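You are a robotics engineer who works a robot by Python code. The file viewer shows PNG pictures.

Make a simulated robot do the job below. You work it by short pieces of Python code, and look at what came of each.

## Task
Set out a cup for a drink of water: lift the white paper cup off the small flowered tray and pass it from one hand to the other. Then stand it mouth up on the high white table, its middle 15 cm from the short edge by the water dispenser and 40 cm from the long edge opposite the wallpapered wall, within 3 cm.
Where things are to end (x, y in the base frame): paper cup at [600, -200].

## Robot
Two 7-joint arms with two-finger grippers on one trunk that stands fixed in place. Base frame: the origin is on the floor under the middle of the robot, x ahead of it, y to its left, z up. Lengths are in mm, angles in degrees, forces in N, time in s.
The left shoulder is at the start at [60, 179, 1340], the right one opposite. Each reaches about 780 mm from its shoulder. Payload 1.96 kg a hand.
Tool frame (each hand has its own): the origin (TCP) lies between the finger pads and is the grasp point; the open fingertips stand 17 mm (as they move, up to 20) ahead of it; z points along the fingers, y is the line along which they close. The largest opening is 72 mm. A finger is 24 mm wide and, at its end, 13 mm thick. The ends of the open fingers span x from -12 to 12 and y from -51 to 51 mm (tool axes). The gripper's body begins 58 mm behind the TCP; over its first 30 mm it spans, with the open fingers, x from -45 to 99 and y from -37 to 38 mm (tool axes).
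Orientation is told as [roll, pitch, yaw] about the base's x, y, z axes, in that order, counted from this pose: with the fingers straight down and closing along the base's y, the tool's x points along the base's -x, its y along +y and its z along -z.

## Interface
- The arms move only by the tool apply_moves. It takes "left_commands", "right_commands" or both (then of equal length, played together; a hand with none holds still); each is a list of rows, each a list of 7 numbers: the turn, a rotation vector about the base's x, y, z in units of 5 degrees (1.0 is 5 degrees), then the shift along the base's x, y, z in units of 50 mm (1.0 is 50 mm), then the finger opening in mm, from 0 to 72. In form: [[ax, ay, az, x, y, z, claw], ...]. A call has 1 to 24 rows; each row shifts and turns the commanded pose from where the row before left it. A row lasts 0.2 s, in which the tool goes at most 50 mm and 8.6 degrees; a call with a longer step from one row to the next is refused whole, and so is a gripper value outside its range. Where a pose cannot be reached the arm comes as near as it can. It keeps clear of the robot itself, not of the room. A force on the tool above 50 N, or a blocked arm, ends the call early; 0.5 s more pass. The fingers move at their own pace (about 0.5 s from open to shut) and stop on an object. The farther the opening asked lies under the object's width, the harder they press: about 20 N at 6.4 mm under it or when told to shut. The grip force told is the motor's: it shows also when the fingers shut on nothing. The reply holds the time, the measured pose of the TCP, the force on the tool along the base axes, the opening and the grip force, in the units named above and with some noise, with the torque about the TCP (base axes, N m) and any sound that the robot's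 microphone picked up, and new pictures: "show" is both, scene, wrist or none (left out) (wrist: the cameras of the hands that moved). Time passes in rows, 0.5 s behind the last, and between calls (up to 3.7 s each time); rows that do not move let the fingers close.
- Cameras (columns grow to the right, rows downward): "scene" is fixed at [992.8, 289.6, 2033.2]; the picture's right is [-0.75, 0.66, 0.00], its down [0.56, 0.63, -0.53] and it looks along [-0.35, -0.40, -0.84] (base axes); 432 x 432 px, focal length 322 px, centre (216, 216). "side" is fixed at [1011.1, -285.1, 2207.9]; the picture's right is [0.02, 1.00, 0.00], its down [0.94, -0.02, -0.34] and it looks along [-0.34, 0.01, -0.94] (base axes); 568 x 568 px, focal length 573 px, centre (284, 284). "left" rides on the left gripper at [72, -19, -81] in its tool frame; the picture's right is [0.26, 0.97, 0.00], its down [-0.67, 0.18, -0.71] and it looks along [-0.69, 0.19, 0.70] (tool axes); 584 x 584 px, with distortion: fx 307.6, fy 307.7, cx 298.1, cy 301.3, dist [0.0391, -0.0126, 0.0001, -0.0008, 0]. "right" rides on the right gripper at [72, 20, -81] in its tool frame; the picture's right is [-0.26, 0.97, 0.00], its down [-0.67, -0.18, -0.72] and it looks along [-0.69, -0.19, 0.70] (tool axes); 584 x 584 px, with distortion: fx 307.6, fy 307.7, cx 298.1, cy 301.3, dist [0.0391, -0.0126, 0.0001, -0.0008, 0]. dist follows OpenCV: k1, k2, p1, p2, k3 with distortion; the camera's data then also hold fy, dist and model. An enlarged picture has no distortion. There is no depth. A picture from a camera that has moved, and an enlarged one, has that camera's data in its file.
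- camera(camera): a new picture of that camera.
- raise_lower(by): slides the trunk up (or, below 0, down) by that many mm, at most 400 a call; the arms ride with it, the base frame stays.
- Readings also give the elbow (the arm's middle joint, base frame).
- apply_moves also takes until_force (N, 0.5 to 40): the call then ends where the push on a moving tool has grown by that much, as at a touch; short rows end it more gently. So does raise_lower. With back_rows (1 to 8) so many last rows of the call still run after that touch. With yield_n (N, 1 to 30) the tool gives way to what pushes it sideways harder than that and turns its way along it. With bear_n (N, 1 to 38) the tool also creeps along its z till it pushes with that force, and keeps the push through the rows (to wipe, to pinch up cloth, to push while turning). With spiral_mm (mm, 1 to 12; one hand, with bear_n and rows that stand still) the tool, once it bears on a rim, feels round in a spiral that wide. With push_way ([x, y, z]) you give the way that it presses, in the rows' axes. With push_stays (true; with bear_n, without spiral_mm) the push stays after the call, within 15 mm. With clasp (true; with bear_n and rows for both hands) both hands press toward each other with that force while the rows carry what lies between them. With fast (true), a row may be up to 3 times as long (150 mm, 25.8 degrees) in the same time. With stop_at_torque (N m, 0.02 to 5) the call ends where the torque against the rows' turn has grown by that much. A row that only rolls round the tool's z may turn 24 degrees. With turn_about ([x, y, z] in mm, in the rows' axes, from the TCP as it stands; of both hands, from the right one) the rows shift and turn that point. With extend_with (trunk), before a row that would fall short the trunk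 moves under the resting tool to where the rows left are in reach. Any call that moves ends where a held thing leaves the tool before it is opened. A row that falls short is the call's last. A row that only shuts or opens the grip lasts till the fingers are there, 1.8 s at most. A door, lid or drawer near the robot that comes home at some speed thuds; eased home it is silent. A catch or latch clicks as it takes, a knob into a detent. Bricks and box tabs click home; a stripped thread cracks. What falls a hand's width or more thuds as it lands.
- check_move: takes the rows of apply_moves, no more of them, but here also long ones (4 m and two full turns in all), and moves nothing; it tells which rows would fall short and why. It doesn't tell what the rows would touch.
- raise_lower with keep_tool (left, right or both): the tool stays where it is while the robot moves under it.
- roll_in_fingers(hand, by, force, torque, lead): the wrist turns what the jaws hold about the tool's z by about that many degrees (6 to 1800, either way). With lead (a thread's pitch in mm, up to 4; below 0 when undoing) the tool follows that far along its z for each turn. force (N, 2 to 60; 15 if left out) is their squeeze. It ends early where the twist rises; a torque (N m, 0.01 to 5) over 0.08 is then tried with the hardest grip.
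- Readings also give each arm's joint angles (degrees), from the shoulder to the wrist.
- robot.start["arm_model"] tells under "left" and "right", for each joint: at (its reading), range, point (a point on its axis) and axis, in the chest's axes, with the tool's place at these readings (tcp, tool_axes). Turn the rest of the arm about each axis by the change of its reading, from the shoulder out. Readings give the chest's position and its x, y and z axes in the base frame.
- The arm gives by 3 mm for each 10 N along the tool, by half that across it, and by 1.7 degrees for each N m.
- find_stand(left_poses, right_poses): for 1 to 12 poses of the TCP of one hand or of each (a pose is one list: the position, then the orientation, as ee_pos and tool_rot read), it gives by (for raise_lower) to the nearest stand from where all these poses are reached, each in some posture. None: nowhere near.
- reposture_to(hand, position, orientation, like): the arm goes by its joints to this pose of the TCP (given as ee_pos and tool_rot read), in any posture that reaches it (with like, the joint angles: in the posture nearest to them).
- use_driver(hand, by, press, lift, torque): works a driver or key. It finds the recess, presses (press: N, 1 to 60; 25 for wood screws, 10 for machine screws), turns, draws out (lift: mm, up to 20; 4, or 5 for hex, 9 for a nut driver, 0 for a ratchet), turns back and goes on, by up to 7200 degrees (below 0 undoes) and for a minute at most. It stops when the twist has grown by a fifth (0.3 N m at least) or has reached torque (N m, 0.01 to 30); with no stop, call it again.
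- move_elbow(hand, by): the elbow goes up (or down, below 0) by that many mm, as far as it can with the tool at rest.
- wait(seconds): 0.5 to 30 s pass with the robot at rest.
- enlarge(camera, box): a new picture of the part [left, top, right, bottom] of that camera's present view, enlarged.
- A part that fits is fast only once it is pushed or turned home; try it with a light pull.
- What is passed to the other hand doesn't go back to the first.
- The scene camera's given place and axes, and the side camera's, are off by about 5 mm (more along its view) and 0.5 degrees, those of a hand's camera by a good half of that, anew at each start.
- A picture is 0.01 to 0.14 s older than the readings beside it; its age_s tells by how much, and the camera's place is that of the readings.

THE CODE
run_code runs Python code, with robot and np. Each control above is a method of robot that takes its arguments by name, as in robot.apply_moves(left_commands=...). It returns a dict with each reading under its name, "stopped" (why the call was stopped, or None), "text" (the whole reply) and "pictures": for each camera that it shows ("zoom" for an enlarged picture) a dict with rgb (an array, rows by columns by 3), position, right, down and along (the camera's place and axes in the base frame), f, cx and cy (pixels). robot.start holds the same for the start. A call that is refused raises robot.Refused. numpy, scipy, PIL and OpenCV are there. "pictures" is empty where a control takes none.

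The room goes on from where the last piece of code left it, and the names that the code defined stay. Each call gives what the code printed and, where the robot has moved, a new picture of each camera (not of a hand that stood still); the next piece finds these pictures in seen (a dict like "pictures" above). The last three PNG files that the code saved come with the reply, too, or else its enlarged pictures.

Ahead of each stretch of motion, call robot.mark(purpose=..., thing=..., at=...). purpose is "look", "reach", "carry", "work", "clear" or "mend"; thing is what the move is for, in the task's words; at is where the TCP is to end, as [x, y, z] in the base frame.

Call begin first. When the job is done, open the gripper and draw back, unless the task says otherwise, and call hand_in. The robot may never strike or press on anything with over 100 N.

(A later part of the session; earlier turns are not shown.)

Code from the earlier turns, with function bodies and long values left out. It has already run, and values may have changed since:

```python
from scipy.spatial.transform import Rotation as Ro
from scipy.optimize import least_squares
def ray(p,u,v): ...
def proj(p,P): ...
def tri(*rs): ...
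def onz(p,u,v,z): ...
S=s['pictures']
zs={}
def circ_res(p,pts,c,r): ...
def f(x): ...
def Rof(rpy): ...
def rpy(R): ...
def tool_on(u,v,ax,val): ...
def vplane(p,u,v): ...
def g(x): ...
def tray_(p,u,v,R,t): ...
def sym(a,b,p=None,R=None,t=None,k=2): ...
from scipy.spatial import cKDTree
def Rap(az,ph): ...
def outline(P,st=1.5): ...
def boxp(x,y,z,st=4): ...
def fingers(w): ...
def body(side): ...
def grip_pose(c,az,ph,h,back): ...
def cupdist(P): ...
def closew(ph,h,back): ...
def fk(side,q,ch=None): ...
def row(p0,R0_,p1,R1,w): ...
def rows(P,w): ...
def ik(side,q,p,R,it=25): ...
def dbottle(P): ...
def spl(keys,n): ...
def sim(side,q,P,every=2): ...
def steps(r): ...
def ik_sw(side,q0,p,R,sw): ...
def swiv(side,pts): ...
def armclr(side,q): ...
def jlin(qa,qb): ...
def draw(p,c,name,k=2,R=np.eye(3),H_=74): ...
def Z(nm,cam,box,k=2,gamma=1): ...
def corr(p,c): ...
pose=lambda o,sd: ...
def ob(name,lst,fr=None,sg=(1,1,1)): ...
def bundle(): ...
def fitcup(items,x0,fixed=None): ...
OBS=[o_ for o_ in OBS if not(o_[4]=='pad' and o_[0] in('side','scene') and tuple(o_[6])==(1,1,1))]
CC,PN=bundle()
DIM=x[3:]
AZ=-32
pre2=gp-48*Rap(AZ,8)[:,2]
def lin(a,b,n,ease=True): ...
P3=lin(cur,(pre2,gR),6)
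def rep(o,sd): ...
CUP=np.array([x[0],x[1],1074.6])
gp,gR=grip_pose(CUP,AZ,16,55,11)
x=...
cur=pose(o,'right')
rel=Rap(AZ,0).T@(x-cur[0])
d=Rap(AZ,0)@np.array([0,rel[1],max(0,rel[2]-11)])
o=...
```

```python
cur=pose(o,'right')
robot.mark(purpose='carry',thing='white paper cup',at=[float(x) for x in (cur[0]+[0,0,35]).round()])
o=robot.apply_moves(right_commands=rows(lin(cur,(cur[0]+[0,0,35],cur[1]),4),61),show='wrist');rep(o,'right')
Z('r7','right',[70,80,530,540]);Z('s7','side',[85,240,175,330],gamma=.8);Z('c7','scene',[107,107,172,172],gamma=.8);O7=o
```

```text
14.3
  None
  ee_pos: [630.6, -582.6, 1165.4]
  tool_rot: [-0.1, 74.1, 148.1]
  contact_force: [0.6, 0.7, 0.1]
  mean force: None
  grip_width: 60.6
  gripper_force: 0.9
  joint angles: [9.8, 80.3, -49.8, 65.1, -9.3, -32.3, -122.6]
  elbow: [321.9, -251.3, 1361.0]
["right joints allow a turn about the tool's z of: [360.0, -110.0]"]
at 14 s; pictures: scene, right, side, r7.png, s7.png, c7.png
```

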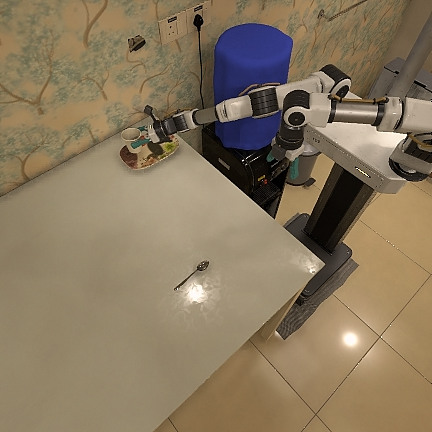

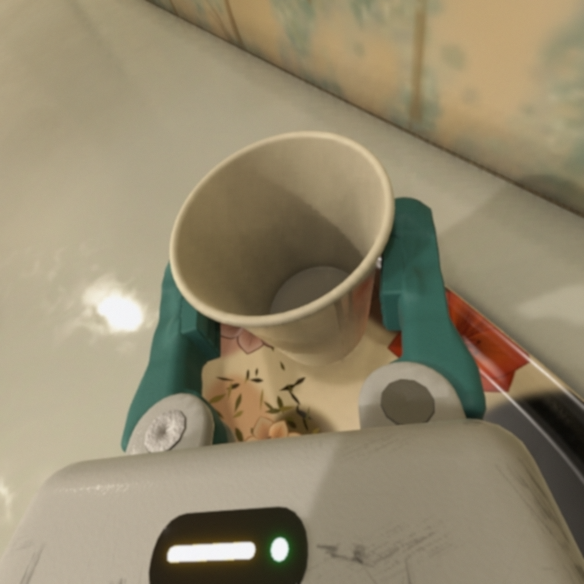

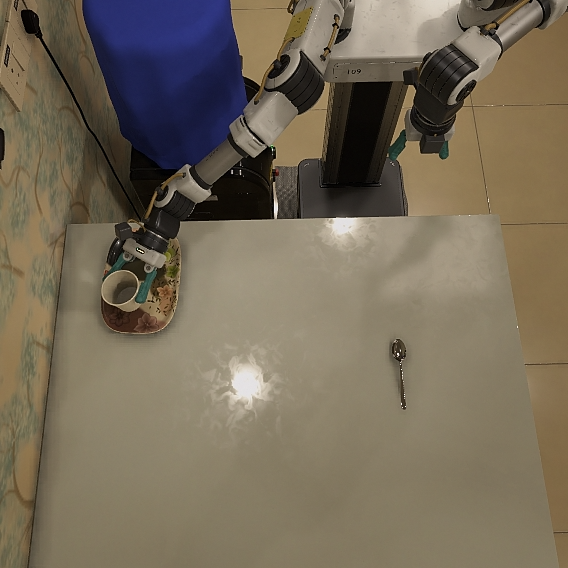

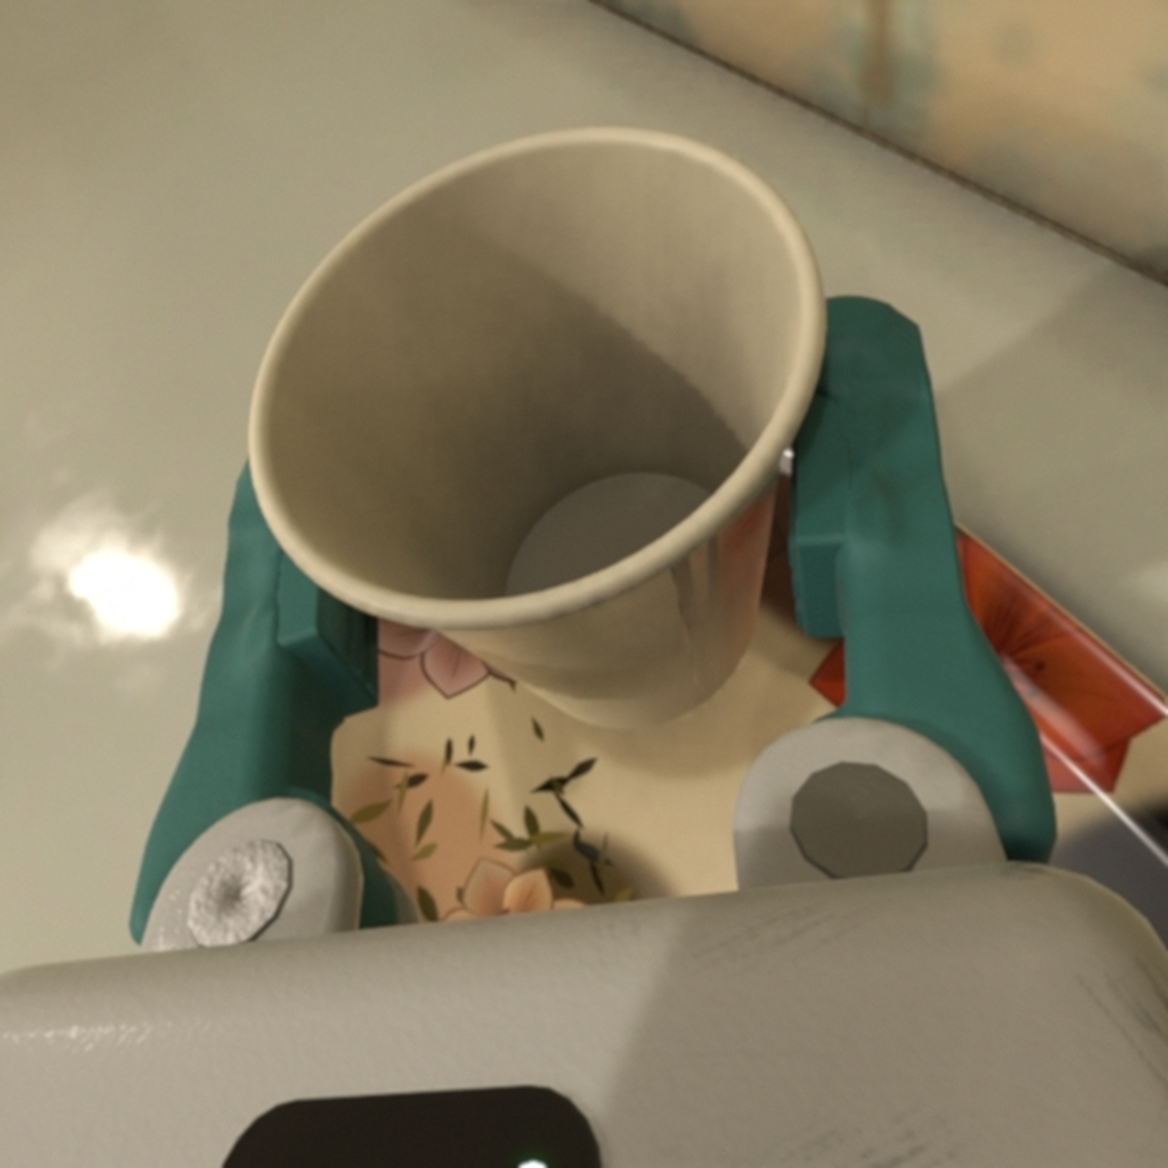

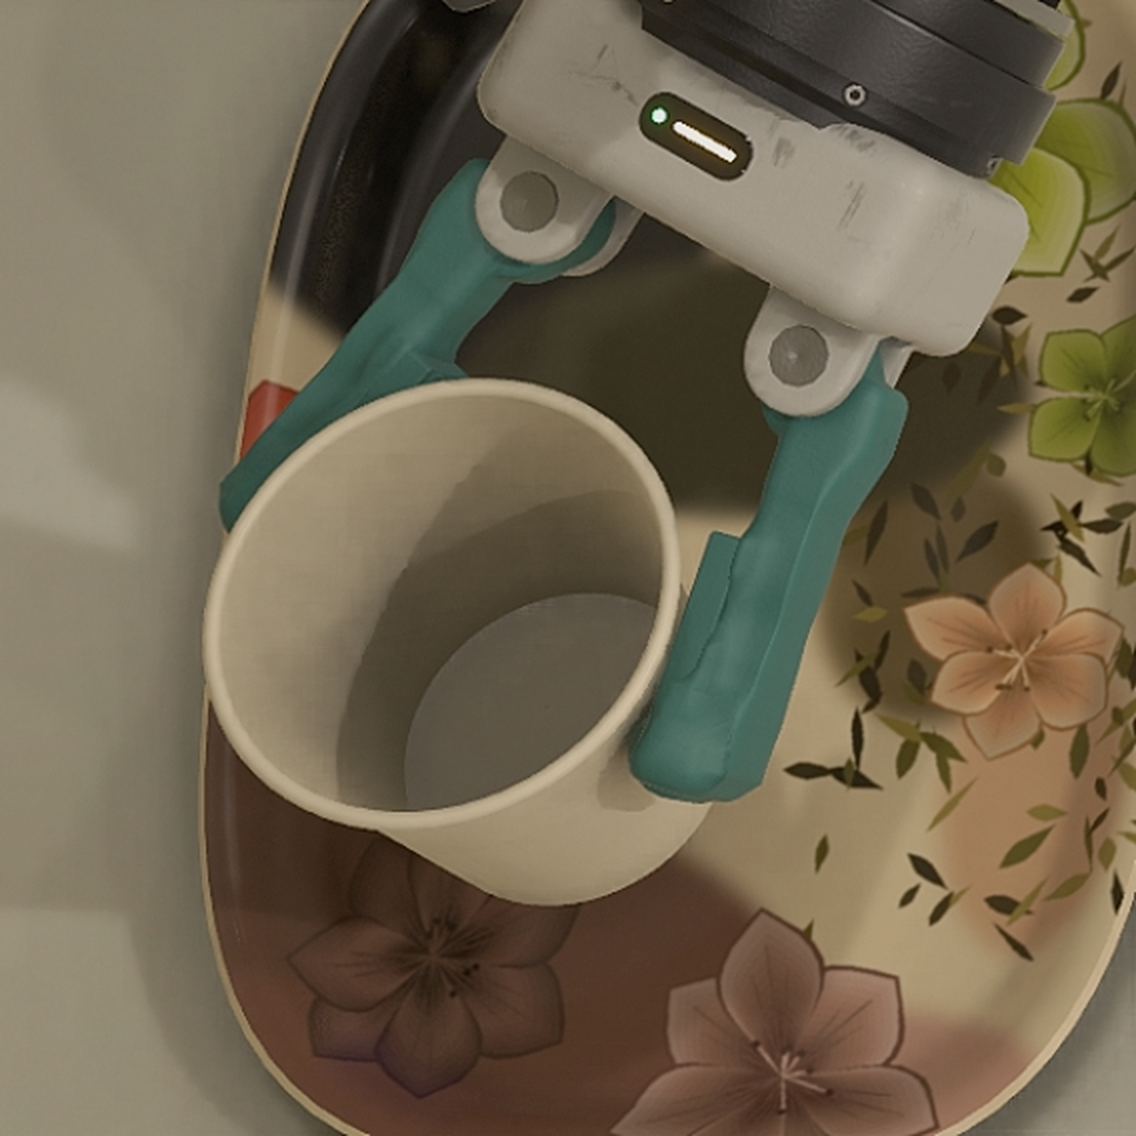

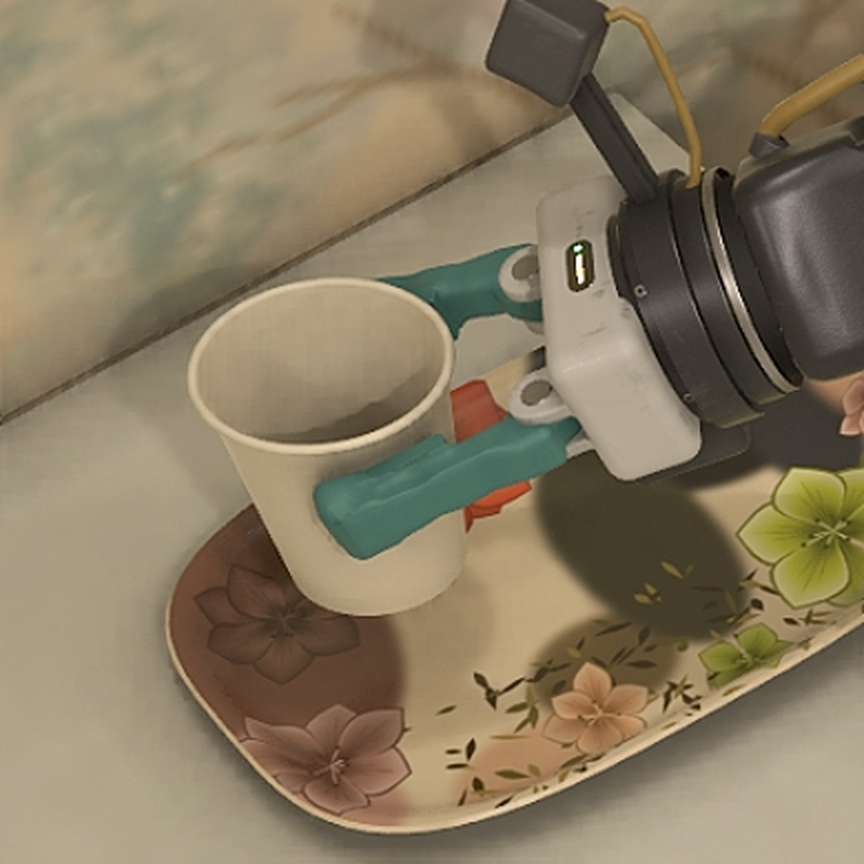

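```python
CH=np.array(o['chest position']);CA=np.array(o['chest axes']).T
curR=pose(o,'right');curL=pose(o,'left')
H=np.array([545,-160,1140.]);AR=88;AL=AR-180
hp,hR=grip_pose(H,AR,16,56,14);lp,lR=grip_pose(H,AL,25,25,9);lpre=lp-62*Rap(AL,10)[:,2];print(hp,lp,lpre)
N=22
PRr=spl([[0,*curR[0],-32,16],[2,629,-570,1178,-28,16],[11,598,-385,1200,28,16],[20,*(hp+[2,-12,0]),AR-5,16],[N,*hp,AR,16]],N);PRr[0]=curR
PLl=spl([[0,*curL[0],-180,90],[2,466,-38,1348,-177,89],[11,512,-40,1265,-128,62],[20,*(lpre+[-1,5,6]),AL-2,28],[N,*lpre,AL,25]],N);PLl[0]=curL
rr=rows(PRr,61);rl=rows(PLl,72);print(steps(rr),steps(rl))
q=sim('right',o['right_joint angles'],PRr,4)
q=sim('left',o['left_joint angles'],PLl,4)
print(robot.check_move(left_commands=rl,right_commands=rr)['text'])
TGT=np.array([600,-200,1072.]);pp,pRl=grip_pose(TGT,-80,25,25,9)
ix=[0,3,6,9,12,15,18,22];back=(hp+[-30,-160,40],Rap(60,16))
A=[PRr[i] for i in ix]+[PRr[-1],back,back,back];B=[PLl[i] for i in ix]+[(lp,lR),(lp,lR),(pp,pRl),(pp-100*pRl[:,2],pRl)]
print(robot.check_move(left_commands=rows(B,72),right_commands=rows(A,61))['text'])
for nm,(p_,R_) in (('preL',(lpre,lR)),('hand L',(lp,lR)),('place',(pp,pRl))):
  for sw in (-100,-85,-70):
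    q,e=ik_sw('left',[25,89,77,81,157,-35,-75],p_,R_,sw);print(nm,sw,q.round(),round(e,2),fk('left',q)[2][3].round())
```

```text
[ 544.51140705 -173.99147158 1196.        ] [ 545.31409547 -151.00548256 1165.        ] [ 547.44499176  -89.9845968  1175.76618702]
(np.float64(7.3), np.float64(27.6)) (np.float64(7.6), np.float64(13.4))
0 [ 631. -583. 1165.] [  10.   81.  -50.   64.   -9.  -32. -122.] err 0.0 elb [ 322. -254. 1360.] arm-bottle 109 hand-bottle 175 ymin -633 zmin 1138
4 [ 625. -544. 1185.] [   8.   75.  -49.   74.  -21.  -46. -120.] err 0.0 elb [ 321. -242. 1390.] arm-bottle 114 hand-bottle 157 ymin -595 zmin 1158
8 [ 611. -456. 1197.] [   6.   71.  -50.   82.  -37.  -72. -121.] err 0.0 elb [ 319. -230. 1408.] arm-bottle 117 hand-bottle 146 ymin -523 zmin 1170
12 [ 593. -362. 1200.] [   3.   71.  -52.   82.  -49.  -93. -125.] err 0.0 elb [ 322. -219. 1407.] arm-bottle 122 hand-bottle 153 ymin -521 zmin 1173
16 [ 566. -258. 1198.] [  -4.   73.  -52.   80.  -61. -109. -132.] err 0.0 elb [ 326. -188. 1400.] arm-bottle 129 hand-bottle 198 ymin -474 zmin 1170
20 [ 547. -186. 1196.] [  -8.   73.  -49.   74.  -72. -115. -137.] err 0.002 elb [ 327. -170. 1396.] arm-bottle 131 hand-bottle 257 ymin -412 zmin 1169
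22 [ 545. -174. 1196.] [  -6.   73.  -46.   70.  -77. -115. -138.] err 0.001 elb [ 327. -174. 1396.] arm-bottle 131 hand-bottle 274 ymin -398 zmin 1169
0 [ 463.  -39. 1354.] [  14.   41.   69.   77.  142.  -87. -129.] err 0.0 elb [ 251.  193. 1534.] arm-bottle 430 hand-bottle 364 ymin -90 zmin 1337
4 [ 473.  -38. 1336.] [  11.   45.   65.   73.  144.  -88. -121.] err 0.0 elb [ 264.  188. 1521.] arm-bottle 439 hand-bottle 362 ymin -95 zmin 1318
8 [ 495.  -39. 1296.] [   9.   54.   60.   64.  151.  -88. -104.] err 0.0 elb [ 292.  186. 1484.] arm-bottle 481 hand-bottle 386 ymin -117 zmin 1276
12 [ 517.  -42. 1255.] [ 14.  62.  60.  63. 161. -79. -92.] err 0.0 elb [ 308.  210. 1451.] arm-bottle 488 hand-bottle 431 ymin -109 zmin 1234
16 [ 535.  -63. 1212.] [ 22.  74.  67.  68. 164. -62. -85.] err 0.0 elb [ 318.  246. 1399.] arm-bottle 488 hand-bottle 443 ymin -93 zmin 1192
20 [ 546.  -85. 1182.] [ 26.  87.  73.  73. 164. -48. -85.] err 0.0 elb [ 317.  269. 1346.] arm-bottle 488 hand-bottle 429 ymin -108 zmin 1163
22 [ 547.  -90. 1176.] [ 27.  90.  74.  73. 164. -45. -86.] err 0.0 elb [ 316.  273. 1332.] arm-bottle 488 hand-bottle 425 ymin -111 zmin 1158
every row is in reach
every row is in reach
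preL -100 [ 29. 104.  91.  73. 136. -51. -72.] 0.0 [ 307.  275. 1277.]
preL -85 [ 28.  94.  80.  73. 154. -46. -81.] 0.0 [ 314.  276. 1314.]
preL -70 [ 26.  85.  68.  73. 175. -44. -92.] 0.0 [ 318.  267. 1351.]
hand L -100 [ 19. 104.  92.  67. 135. -47. -70.] 0.0 [ 320.  231. 1274.]
hand L -85 [ 18.  95.  80.  67. 154. -42. -79.] 0.0 [ 326.  230. 1308.]
hand L -70 [ 16.  87.  68.  67. 176. -40. -91.] 0.0 [ 330.  221. 1341.]
place -100 [  1. 109.  93.  41. 141. -39. -79.] 0.0 [ 317.  150. 1253.]
place -85 [  1. 104.  79.  41. 160. -37. -86.] 0.0 [ 322.  149. 1270.]
place -70 [ -1.  98.  65.  41. 181. -36. -94.] 0.0 [ 326.  143. 1287.]
at 14 s; pictures: scene, side
```

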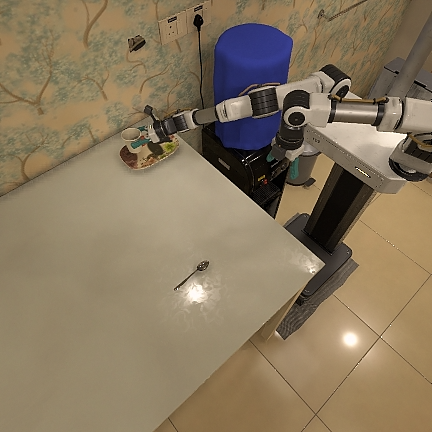

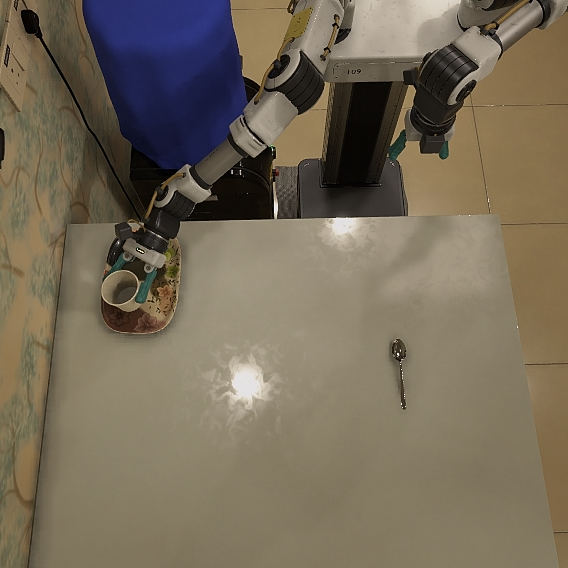

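```python
robot.mark(purpose='carry',thing='white paper cup',at=[float(x) for x in hp.round()])
o=robot.apply_moves(left_commands=rl,right_commands=rr,show='wrist');rep(o,'right');rep(o,'left');O8=o
def boxat(cam,P,h):
    u,v=proj(S[cam],P)[0];return [int(u-h),int(v-h),int(u+h),int(v+h)]
Z('r8','right',[70,80,530,540]);Z('l8','left',[60,0,520,460],gamma=.8);Z('s8','side',boxat('side',H+[0,30,50],70),gamma=.8);Z('c8','scene',boxat('scene',H+[0,30,50],45),gamma=.8);
```

```text
19.9
  None
  ee_pos: [544.5, -173.9, 1196.8]
  tool_rot: [-1.5, 74.4, -93.5]
  contact_force: [0.0, -0.8, -0.1]
  mean force: None
  grip_width: 60.6
  gripper_force: 0.6
  joint angles: [2.4, 65.6, -29.0, 71.9, -91.9, -106.1, -139.3]
  elbow: [318.8, -206.1, 1425.8]
["left joints allow a turn about the tool's z of: [110.0, -250.0]", "right joints allow a turn about the tool's z of: [310.0, -30.0]"]
19.9
  None
  ee_pos: [545.8, -88.0, 1176.4]
  tool_rot: [0.0, 64.9, 88.1]
  contact_force: [-0.6, -0.8, 0.1]
  mean force: None
  grip_width: 72.0
  gripper_force: 0.0
  joint angles: [30.4, 99.8, 87.0, 75.8, 141.8, -47.9, -73.6]
  elbow: [304.6, 281.0, 1293.7]
["left joints allow a turn about the tool's z of: [110.0, -250.0]", "right joints allow a turn about the tool's z of: [310.0, -30.0]"]
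at 20 s; pictures: scene, right, left, side, l8.png, s8.png, c8.png
```

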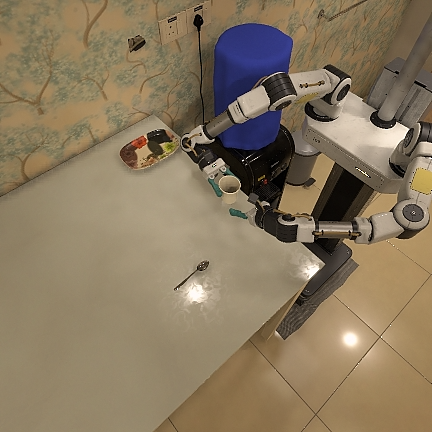

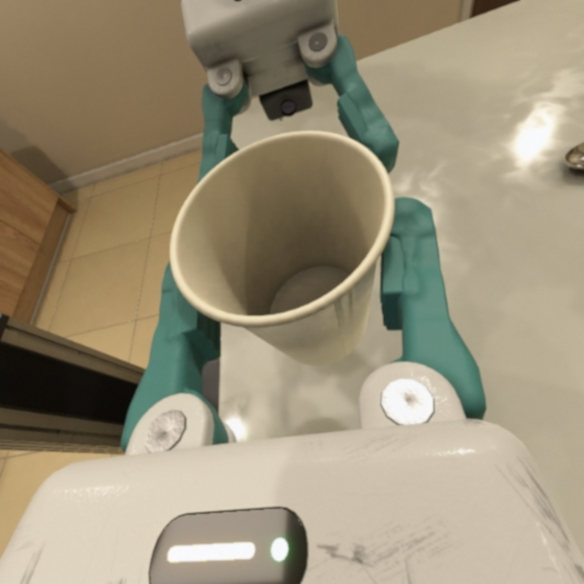

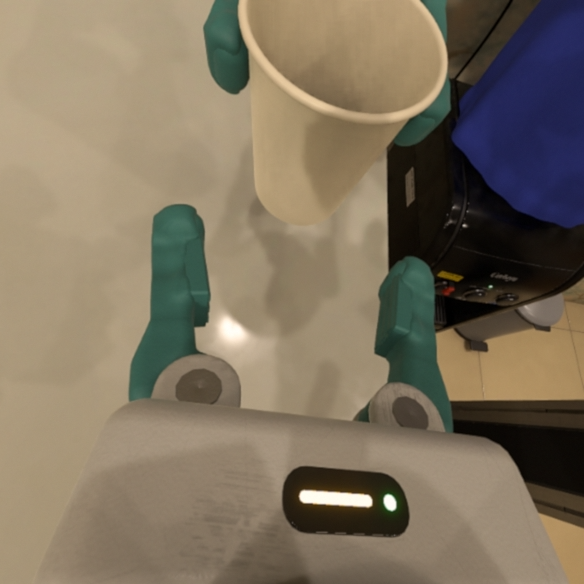

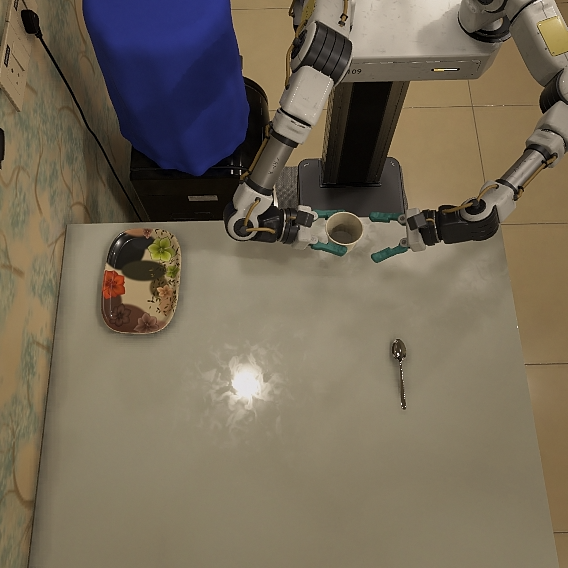

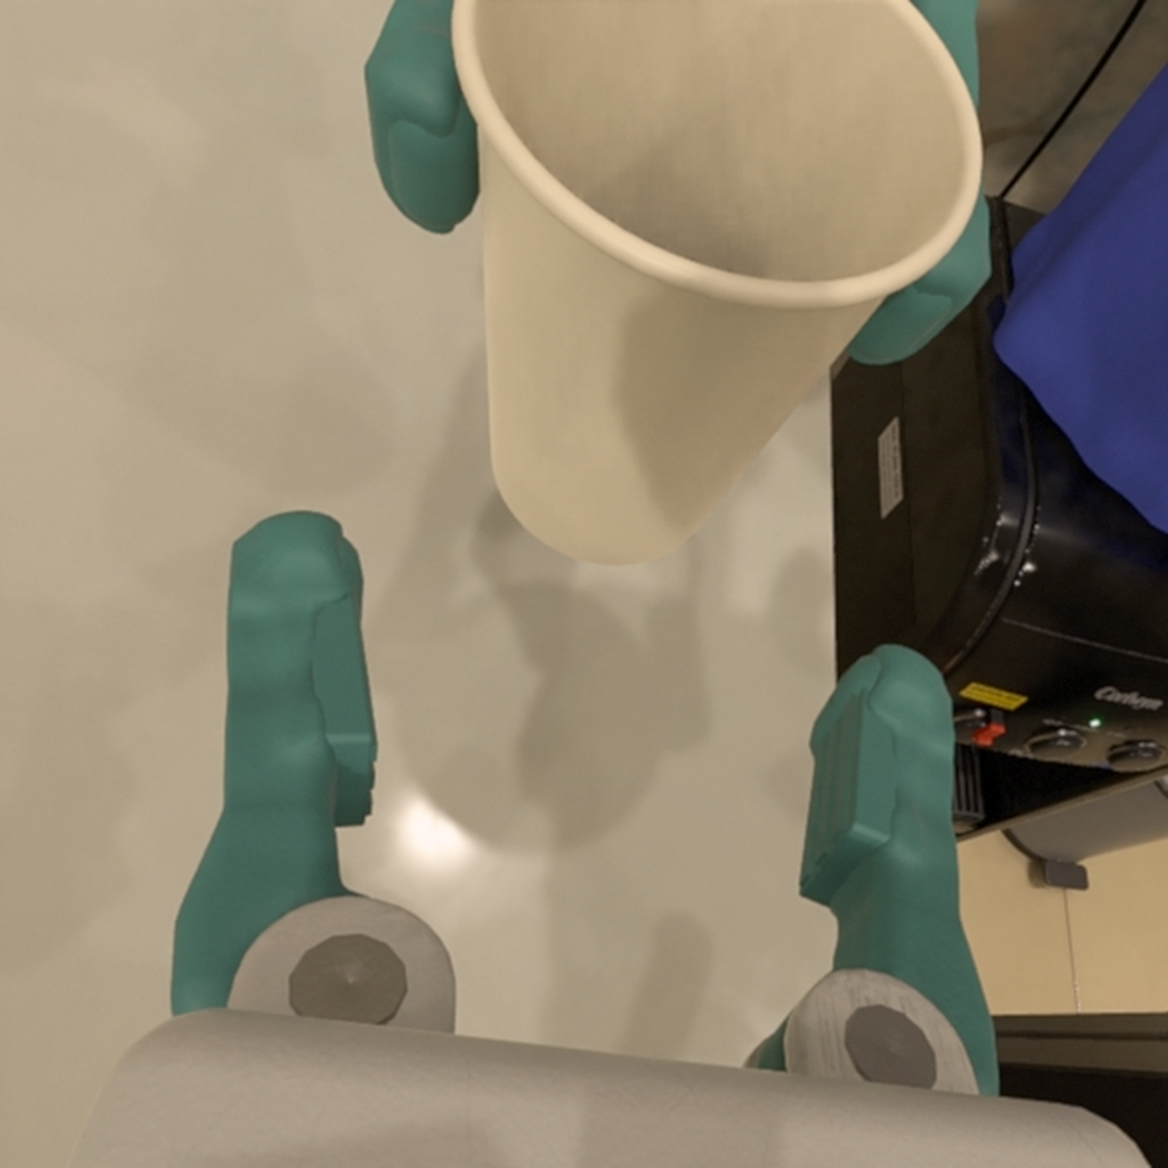

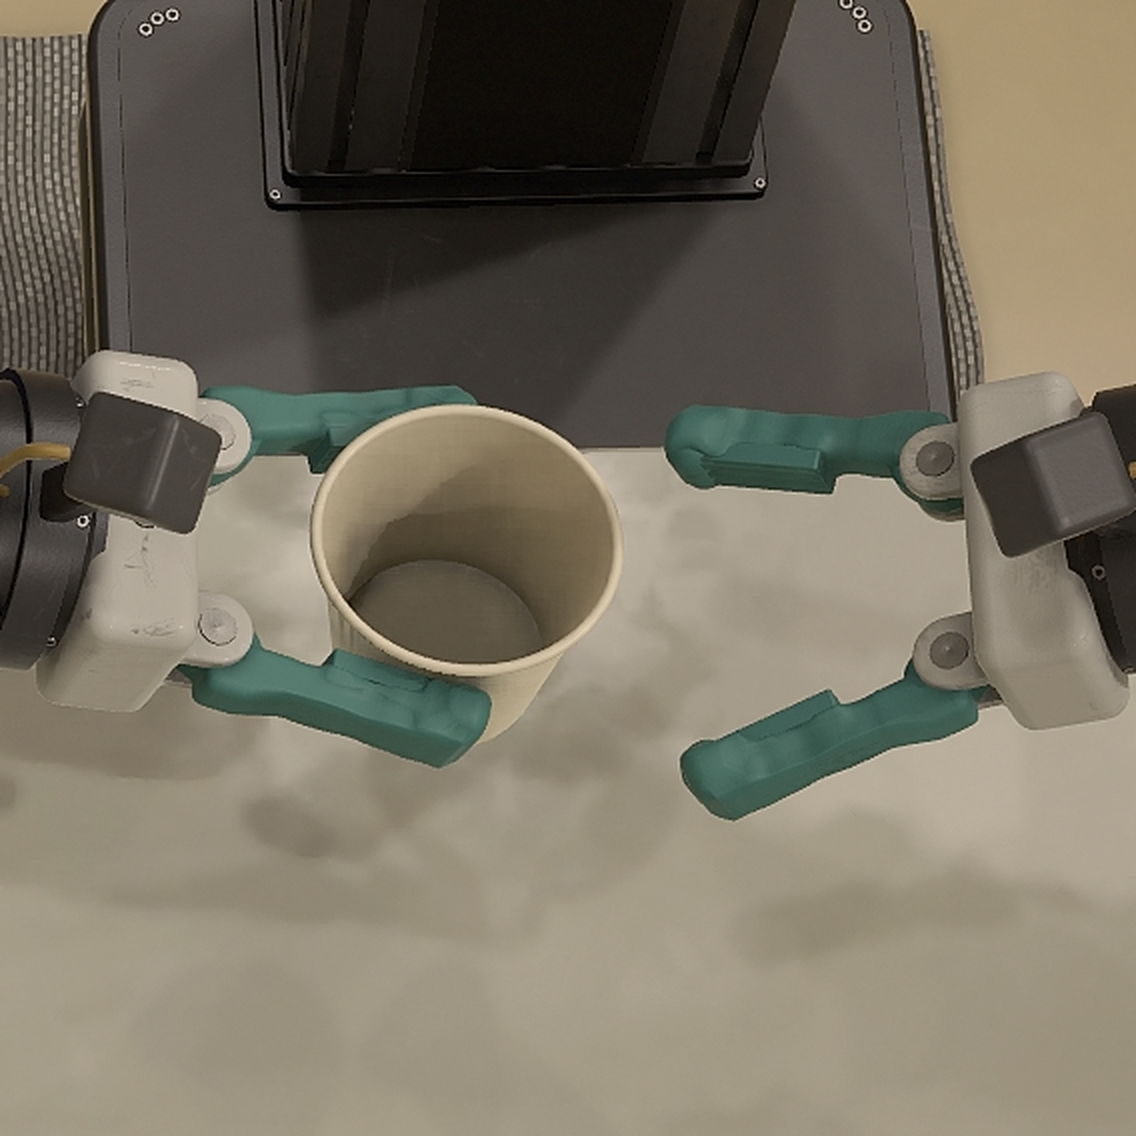

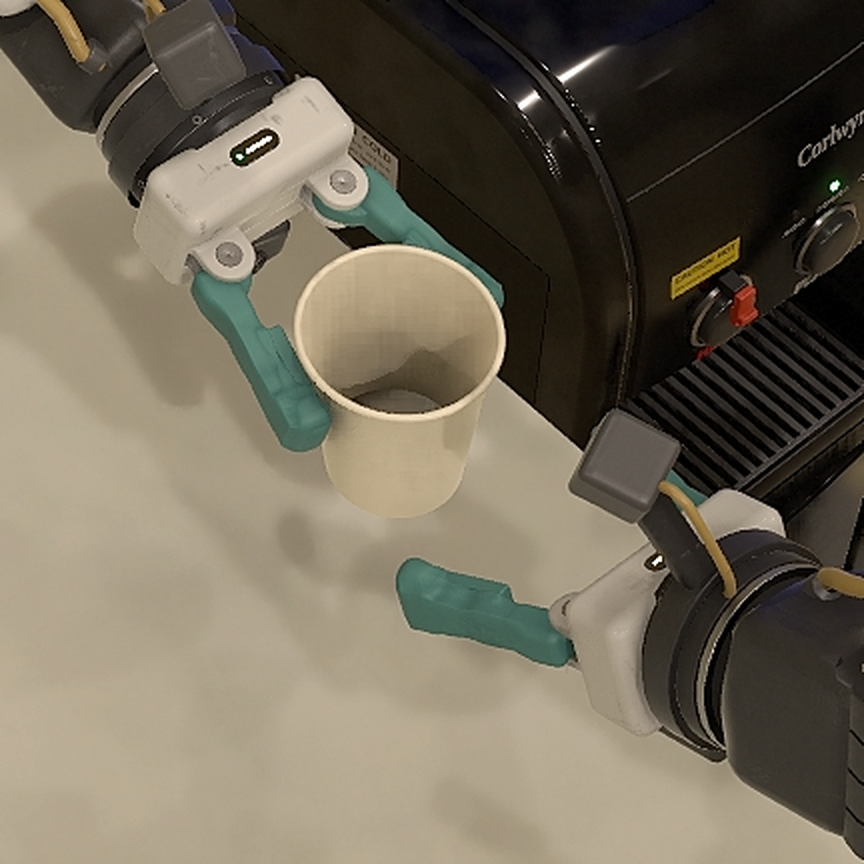

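```python
TL=pose(O8,'left');TR=pose(O8,'right');L8=seen['left'];R8=seen['right']
ob('piv',[('left',zs['l8'],348,981),('side',zs['s8'],950,651),('right',R8,637,83)],TL,(1,-1,1))
ob('piv',[('left',zs['l8'],890,1047),('side',zs['s8'],935,458),('right',R8,448,153)],TL)
ob('pad',[('left',zs['l8'],369,737),('side',zs['s8'],831,690),('scene',zs['c8'],509,586)],TL,(1,-1,1))
ob('pad',[('left',zs['l8'],853,826),('side',zs['s8'],824,455)],TL)
ob('pad',[('left',zs['l8'],364,823)],TL,(-1,-1,1))
ob('pad',[('left',zs['l8'],800,891),('side',zs['s8'],833,493)],TL,(-1,1,1))
ob('led',[('left',L8,780,1004)],TL)
ob('piv',[('side',zs['s8'],217,626),('scene',zs['c8'],229,254)],TR)
ob('piv',[('scene',zs['c8'],343,182)],TR,(1,-1,1))
ob('led',[('scene',zs['c8'],240,157)],TR)
ob('dled',[('left',zs['l8'],1096,722),('scene',zs['c8'],835,186),('side',zs['c'],1086,582)])
CC0=CC;CC,PN=bundle()
for cam,p,u,v,nm,fr,sg in OBS:
    q=corr(p,CC[cam]);P=PN[nm]*sg
    if fr: P=fr[1]@P+fr[0]
    e=(proj(q,P)[0]-[u,v])/q['f']*((P-q['position'])@q['along'])
    if np.abs(e).max()>0.9: print(cam,nm,sg,'L' if fr is TL else 'R' if fr is TR else '',e.round(1))
def cupring(x,z,r_):
    # x: base xyz, tilt rx ry, squeeze (mm of rim radius), azimuth of squeeze fixed in SQ
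    t=np.linspace(0,2*np.pi,721);k=1-x[5]/35.4*(1 if z>10 else x[6])
    C=np.c_[r_*k*np.cos(t),r_*np.sin(t),z+0*t]@Ro.from_euler('z',SQ,degrees=True).as_matrix().T
    return C@Ro.from_rotvec(np.radians([x[3],x[4],0])).as_matrix().T+x[:3]
def fit5(items,x0):
    def f(x):
        r=[(x[6]-.5)*.5,x[3]/10,x[4]/10]
        for cam,p,rim,bas in items:
            q=corr(p,CC[cam])
            for pts,z,rr,tube in ((rim,DIM[0],DIM[1],1.4),(bas,0,DIM[2],0)):
                C=cupring(x,z,rr);c=C[:-1].mean(0)
                for u,v in pts:
                    o_,d=ray(q,u/2,v/2);k=np.linalg.norm(np.cross(C[:-1]-o_,d),axis=1).argmin()
                    n=np.cross(C[k+1]-C[k-2 if k==0 else k-1],d);n/=np.linalg.norm(n);n*=np.sign(n@(C[k]-c))
                    r.append((o_-C[k])@n-tube)
        return np.array(r)
    r=least_squares(f,x0);print(r.x.round(1),'res',np.abs(r.fun).max().round(2));return r.x
SQ=AR-90
it8=[('left',zs['l8'],[(452,25),(470,110),(540,200),(660,278),(810,308),(900,290),(960,235),(982,160),(960,70),(920,10)],[(497,485),(530,533),(575,558),(620,565),(665,555)]),
('side',zs['s8'],[(462,404),(380,423),(325,475),(310,535),(345,620),(470,675),(560,652),(610,595),(623,545),(595,463),(535,418)],[(495,738)]),
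('scene',zs['c8'],[(395,244),(330,263),(293,328),(322,393),(405,421),(475,397),(505,338),(470,270)],[(335,485),(365,509),(402,518),(440,507),(459,485)])]
for i in it8: fit5([i],[545,-160,1140,0,0,2,.5])
X8=fit5(it8,[545,-160,1140,0,0,2,.5])
print('right cam');fit5([('right',zs['r8'],[(605,127),(460,160),(335,245),(268,345),(249,430),(295,550),(470,628),(620,590),(745,503),(808,400),(828,305),(780,185)],[(565,714),(630,729),(695,710),(745,660)])],X8)
```

```text
side [-2.53  5.36 -0.54  0.37  0.01  0.18]
scene [-8.83  3.13  1.78  0.06  0.19 -0.12]
right [ 3.53  0.55  7.26 -0.19 -0.39 -0.35]
left [-1.57  0.72 -1.94 -0.19 -0.15  0.17]
cl [ 451.1  201.2 1070.3]
cw [ 451.  -750.3 1071.5]
dled [  92.3 -299.6  818.8]
green [ 519.5 -539.1 1075.5]
gtip [ 512.  -568.6 1075.4]
led [ 24.4   6.6 -72. ]
mauve [ 685.2 -559.  1075.4]
pad [  7.4  29.  -20.6]
peach [ 615.5 -525.2 1074.8]
pink [ 478.9 -568.9 1085.4]
piv [  9.2  24.9 -50.1]
sgreen [ 569.  -513.3 1076. ]
res 6.7 0.92
right sgreen [1. 1. 1.]  [-1.2 -0.6]
right sgreen [1. 1. 1.]  [ 0.6 -1.4]
right mauve [1. 1. 1.]  [ 0.8 -1.1]
right cw [1. 1. 1.]  [-1.3  0.5]
right piv [ 1. -1.  1.] L [-1.1  1.3]
side pad [1. 1. 1.] L [-1.6  3.4]
[ 5.4310e+02 -1.6040e+02  1.1406e+03 -6.0000e-01  1.3000e+00  2.1000e+00
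  7.0000e-01] res 0.28
[ 5.4340e+02 -1.6100e+02  1.1413e+03 -3.0000e-01  1.0000e+00  2.0000e+00
  5.0000e-01] res 0.29
[ 5.4020e+02 -1.6270e+02  1.1369e+03  3.0000e-01  2.0000e+00  1.7000e+00
  9.0000e-01] res 0.63
[ 5.4280e+02 -1.6080e+02  1.1401e+03 -1.0000e-01  1.4000e+00  1.8000e+00
  1.1000e+00] res 0.98
right cam
[ 5.4500e+02 -1.6060e+02  1.1412e+03 -5.0000e-01  1.4000e+00  2.1000e+00
  5.0000e-01] res 0.74
at 20 s; pictures: none, as the robot has not moved
```

```python
np.set_printoptions(suppress=True)
CB=np.array([543.7,-160.5,1140.7])
lp,lR=grip_pose(CB,AL,25,24.5,9);print(lp,closew(25,24.5,9),closew(16,56,14))
T=cKDTree(fingers(60.6)@TR[1].T+TR[0]);PA=lin(TL,(lp,lR),6)
gap=[round(float(T.query(fingers(72)@R_.T+p_)[0].min()),1) for p_,R_ in PA];print('finger gap',gap,T.query(fingers(54)@lR.T+lp)[0].min())
if min(gap)>4:
    robot.mark(purpose='reach',thing='white paper cup',at=[float(x) for x in lp.round()])
    o=robot.apply_moves(left_commands=rows(PA,72),show='wrist');rep(o,'right');rep(o,'left');O9=o
    Z('l9','left',[60,0,520,460],gamma=.8);Z('s9','side',boxat('side',H+[0,0,40],50),gamma=.8);Z('c9','scene',boxat('scene',H+[0,0,40],35),gamma=.8);
```

```text
[ 544.01409547 -151.50548256 1165.2       ] (np.float64(57.75), array([ 7.5, 28.7, -1. ]), array([ -6.7, -28.7,  31.7])) (np.float64(63.75), array([12. , 33.7,  9.3]), array([ -1.8, -33.7,  65. ]))
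finger gap [49.3, 43.2, 32.9, 20.8, 10.4, 6.5, 4.7] 5.17549004536996
21.5
  None
  ee_pos: [544.6, -174.3, 1196.8]
  tool_rot: [-1.5, 74.4, -93.5]
  contact_force: [0.4, -0.2, -0.2]
  mean force: None
  grip_width: 60.6
  gripper_force: 1.2
  joint angles: [2.3, 65.6, -29.0, 72.0, -91.9, -106.1, -139.3]
  elbow: [318.8, -206.1, 1425.8]
["left joints allow a turn about the tool's z of: [110.0, -250.0]"]
21.5
  None
  ee_pos: [542.2, -153.4, 1164.2]
  tool_rot: [0.1, 64.9, 88.1]
  contact_force: [-0.5, -0.3, 0.3]
  mean force: None
  grip_width: 72.0
  gripper_force: 0.1
  joint angles: [19.9, 101.2, 87.3, 69.5, 140.4, -43.7, -72.0]
  elbow: [320.9, 235.2, 1285.9]
["left joints allow a turn about the tool's z of: [110.0, -250.0]"]
at 22 s; pictures: scene, left, side, l9.png, s9.png, c9.png
```

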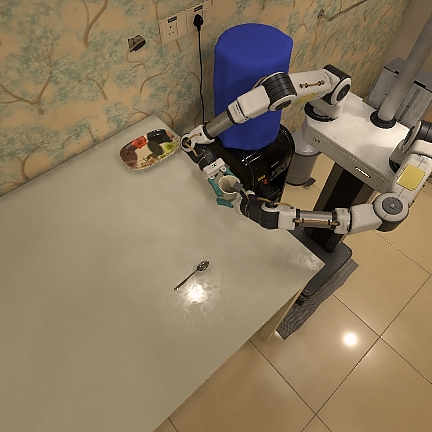

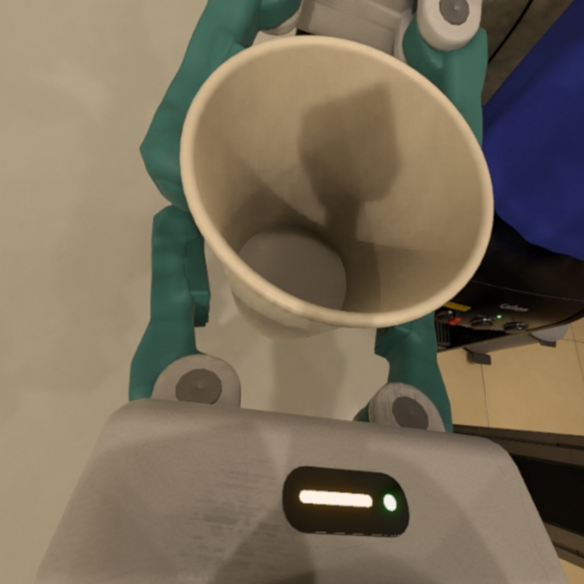

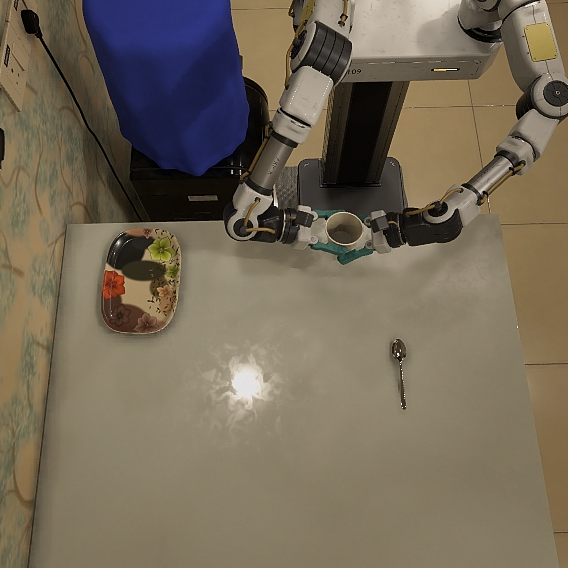

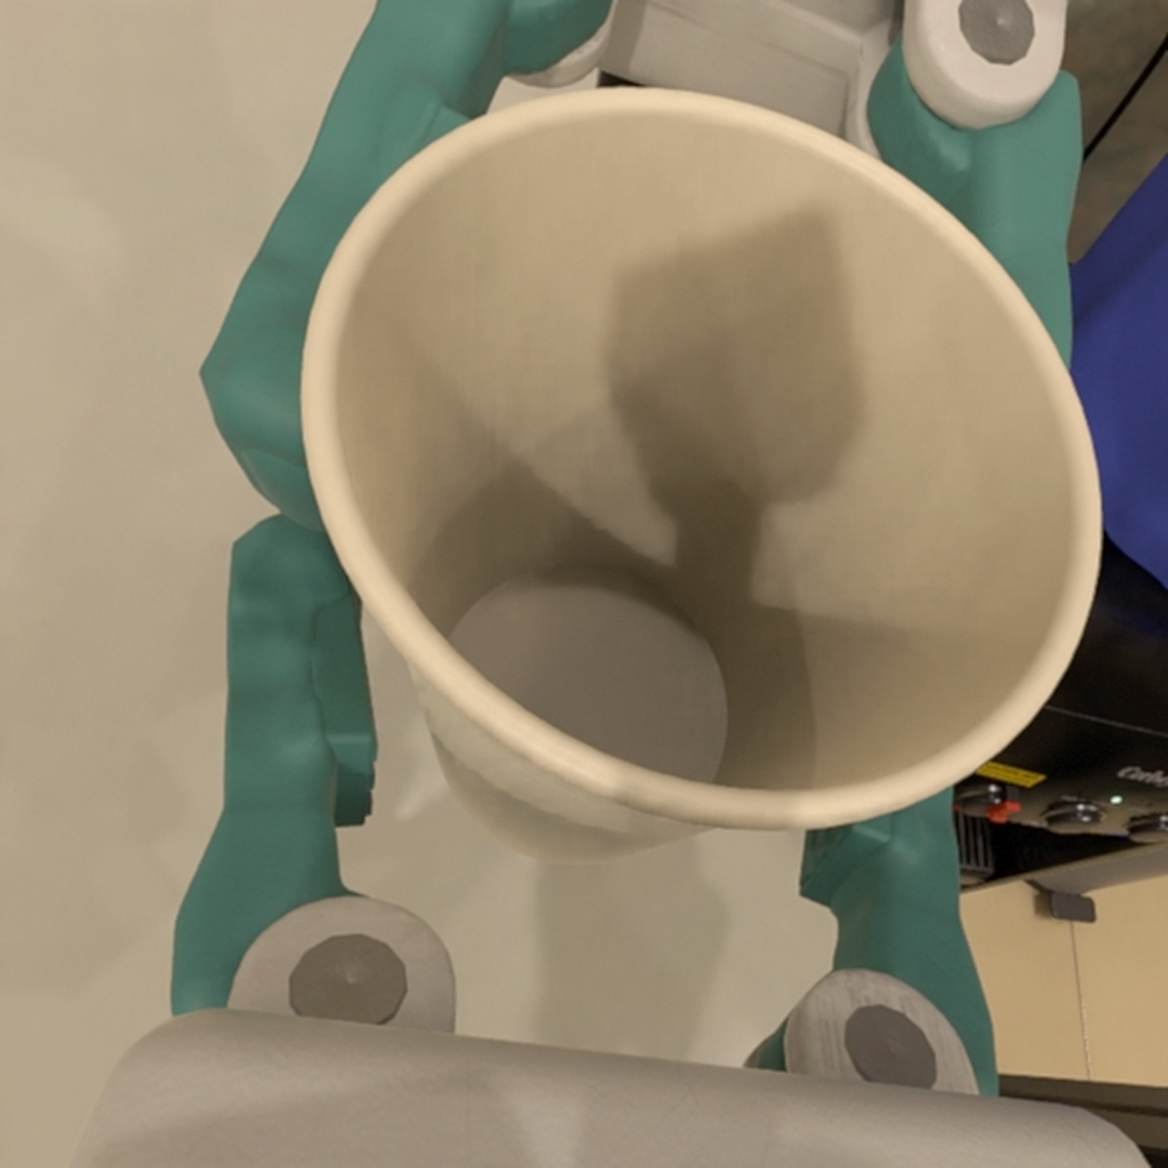

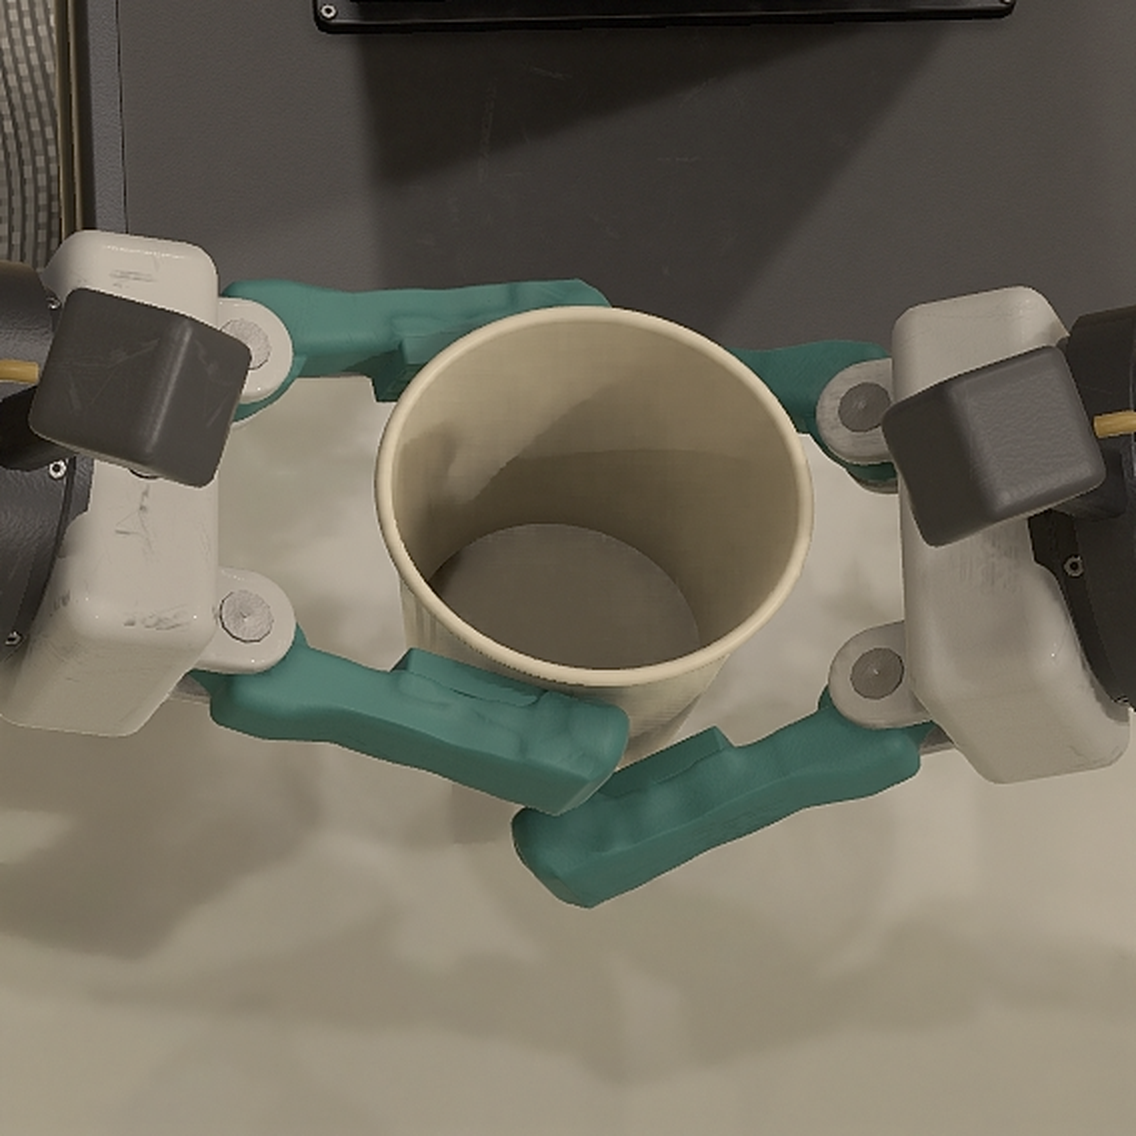

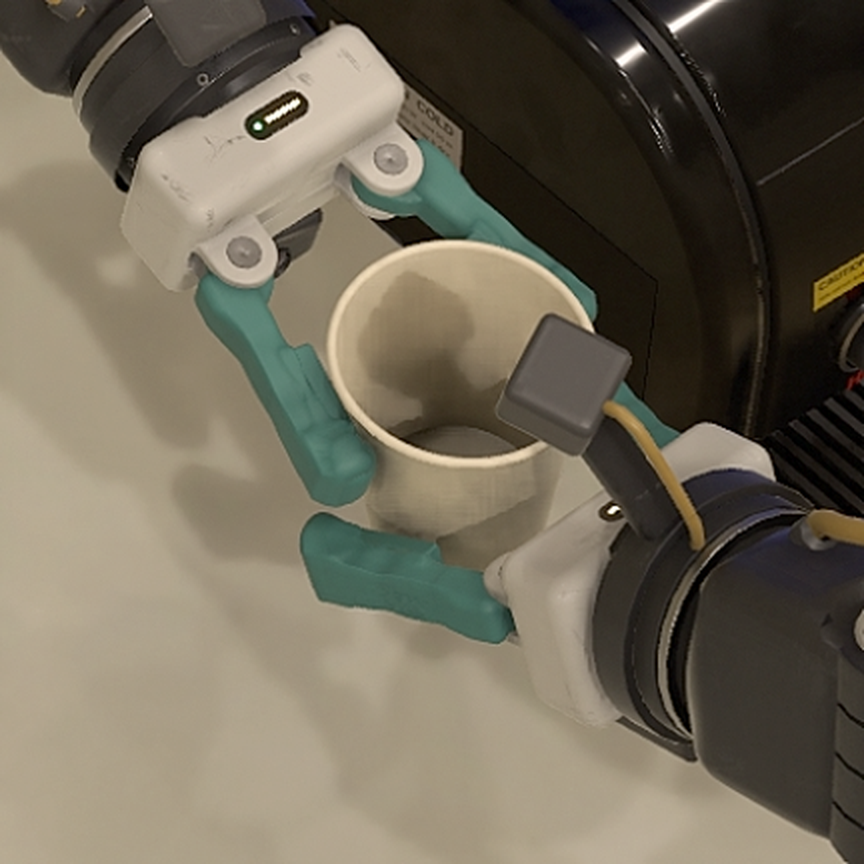

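```python
X9=fit5([('left',zs['l9'],[(640,87),(480,118),(360,210),(301,390),(340,560),(460,716),(610,800),(790,829),(960,784),(1060,685),(1102,530),(1060,355),(950,212),(800,122)],[(450,788),(490,835),(540,859),(590,862),(635,852)])],X8)
cur=pose(o,'left');mid=cupring(X9,32,1).mean(0);rel=Rap(AL,0).T@(mid-cur[0]);print('cup at grip height rel (up,right,fwd)',rel.round(1))
d=Rap(AL,0)@np.array([0,rel[1] if abs(rel[1])>1 else 0,0])
if np.linalg.norm(d)<4:
    o=robot.apply_moves(left_commands=[[0,0,0,*(d/50).tolist(),63],[0,0,0,0,0,0,53.5],[0,0,0,0,0,0,53.5],[0,0,0,0,0,0,53.5]],show='wrist');rep(o,'right');rep(o,'left');O10=o
    Z('l10','left',[60,0,520,460],gamma=.8);Z('r10','right',[70,80,530,540]);Z('c10','scene',boxat('scene',H+[0,0,40],35),gamma=.8);
```

```text
[ 544.2 -159.2 1139.3   -0.4    1.5    2.     0.4] res 0.33
cup at grip height rel (up,right,fwd) [ 7.1 -3.1  5.5]
22.6
  stopped in row 3 (right hand): the held thing left the tool; the commanded pose is now the measured one
  ee_pos: [544.7, -174.2, 1196.8]
  tool_rot: [-1.4, 74.4, -93.4]
  contact_force: [0.8, 0.2, 0.2]
  mean force: [0.8, -0.38, 0.67]
  grip_width: 60.4
  gripper_force: 0.1
  joint angles: [2.4, 65.6, -29.0, 71.9, -91.8, -106.0, -139.3]
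  elbow: [318.8, -206.1, 1425.8]
["left joints allow a turn about the tool's z of: [110.0, -250.0]", 'stopped in row 3 (right hand): the held thing left the tool; the commanded pose is now the measured one']
22.6
  stopped in row 3 (right hand): the held thing left the tool; the commanded pose is now the measured one
  ee_pos: [545.8, -151.7, 1164.1]
  tool_rot: [0.1, 64.9, 88.1]
  contact_force: [-0.6, 0.3, -0.9]
  mean force: [-1.35, 0.33, -0.6]
  grip_width: 53.1
  gripper_force: 0.6
  joint angles: [19.4, 101.2, 87.6, 68.4, 140.5, -44.4, -72.3]
  elbow: [321.6, 236.2, 1287.6]
["left joints allow a turn about the tool's z of: [110.0, -250.0]", 'stopped in row 3 (right hand): the held thing left the tool; the commanded pose is now the measured one']
at 23 s; pictures: scene, left, side, l10.png, r10.png, c10.png
```

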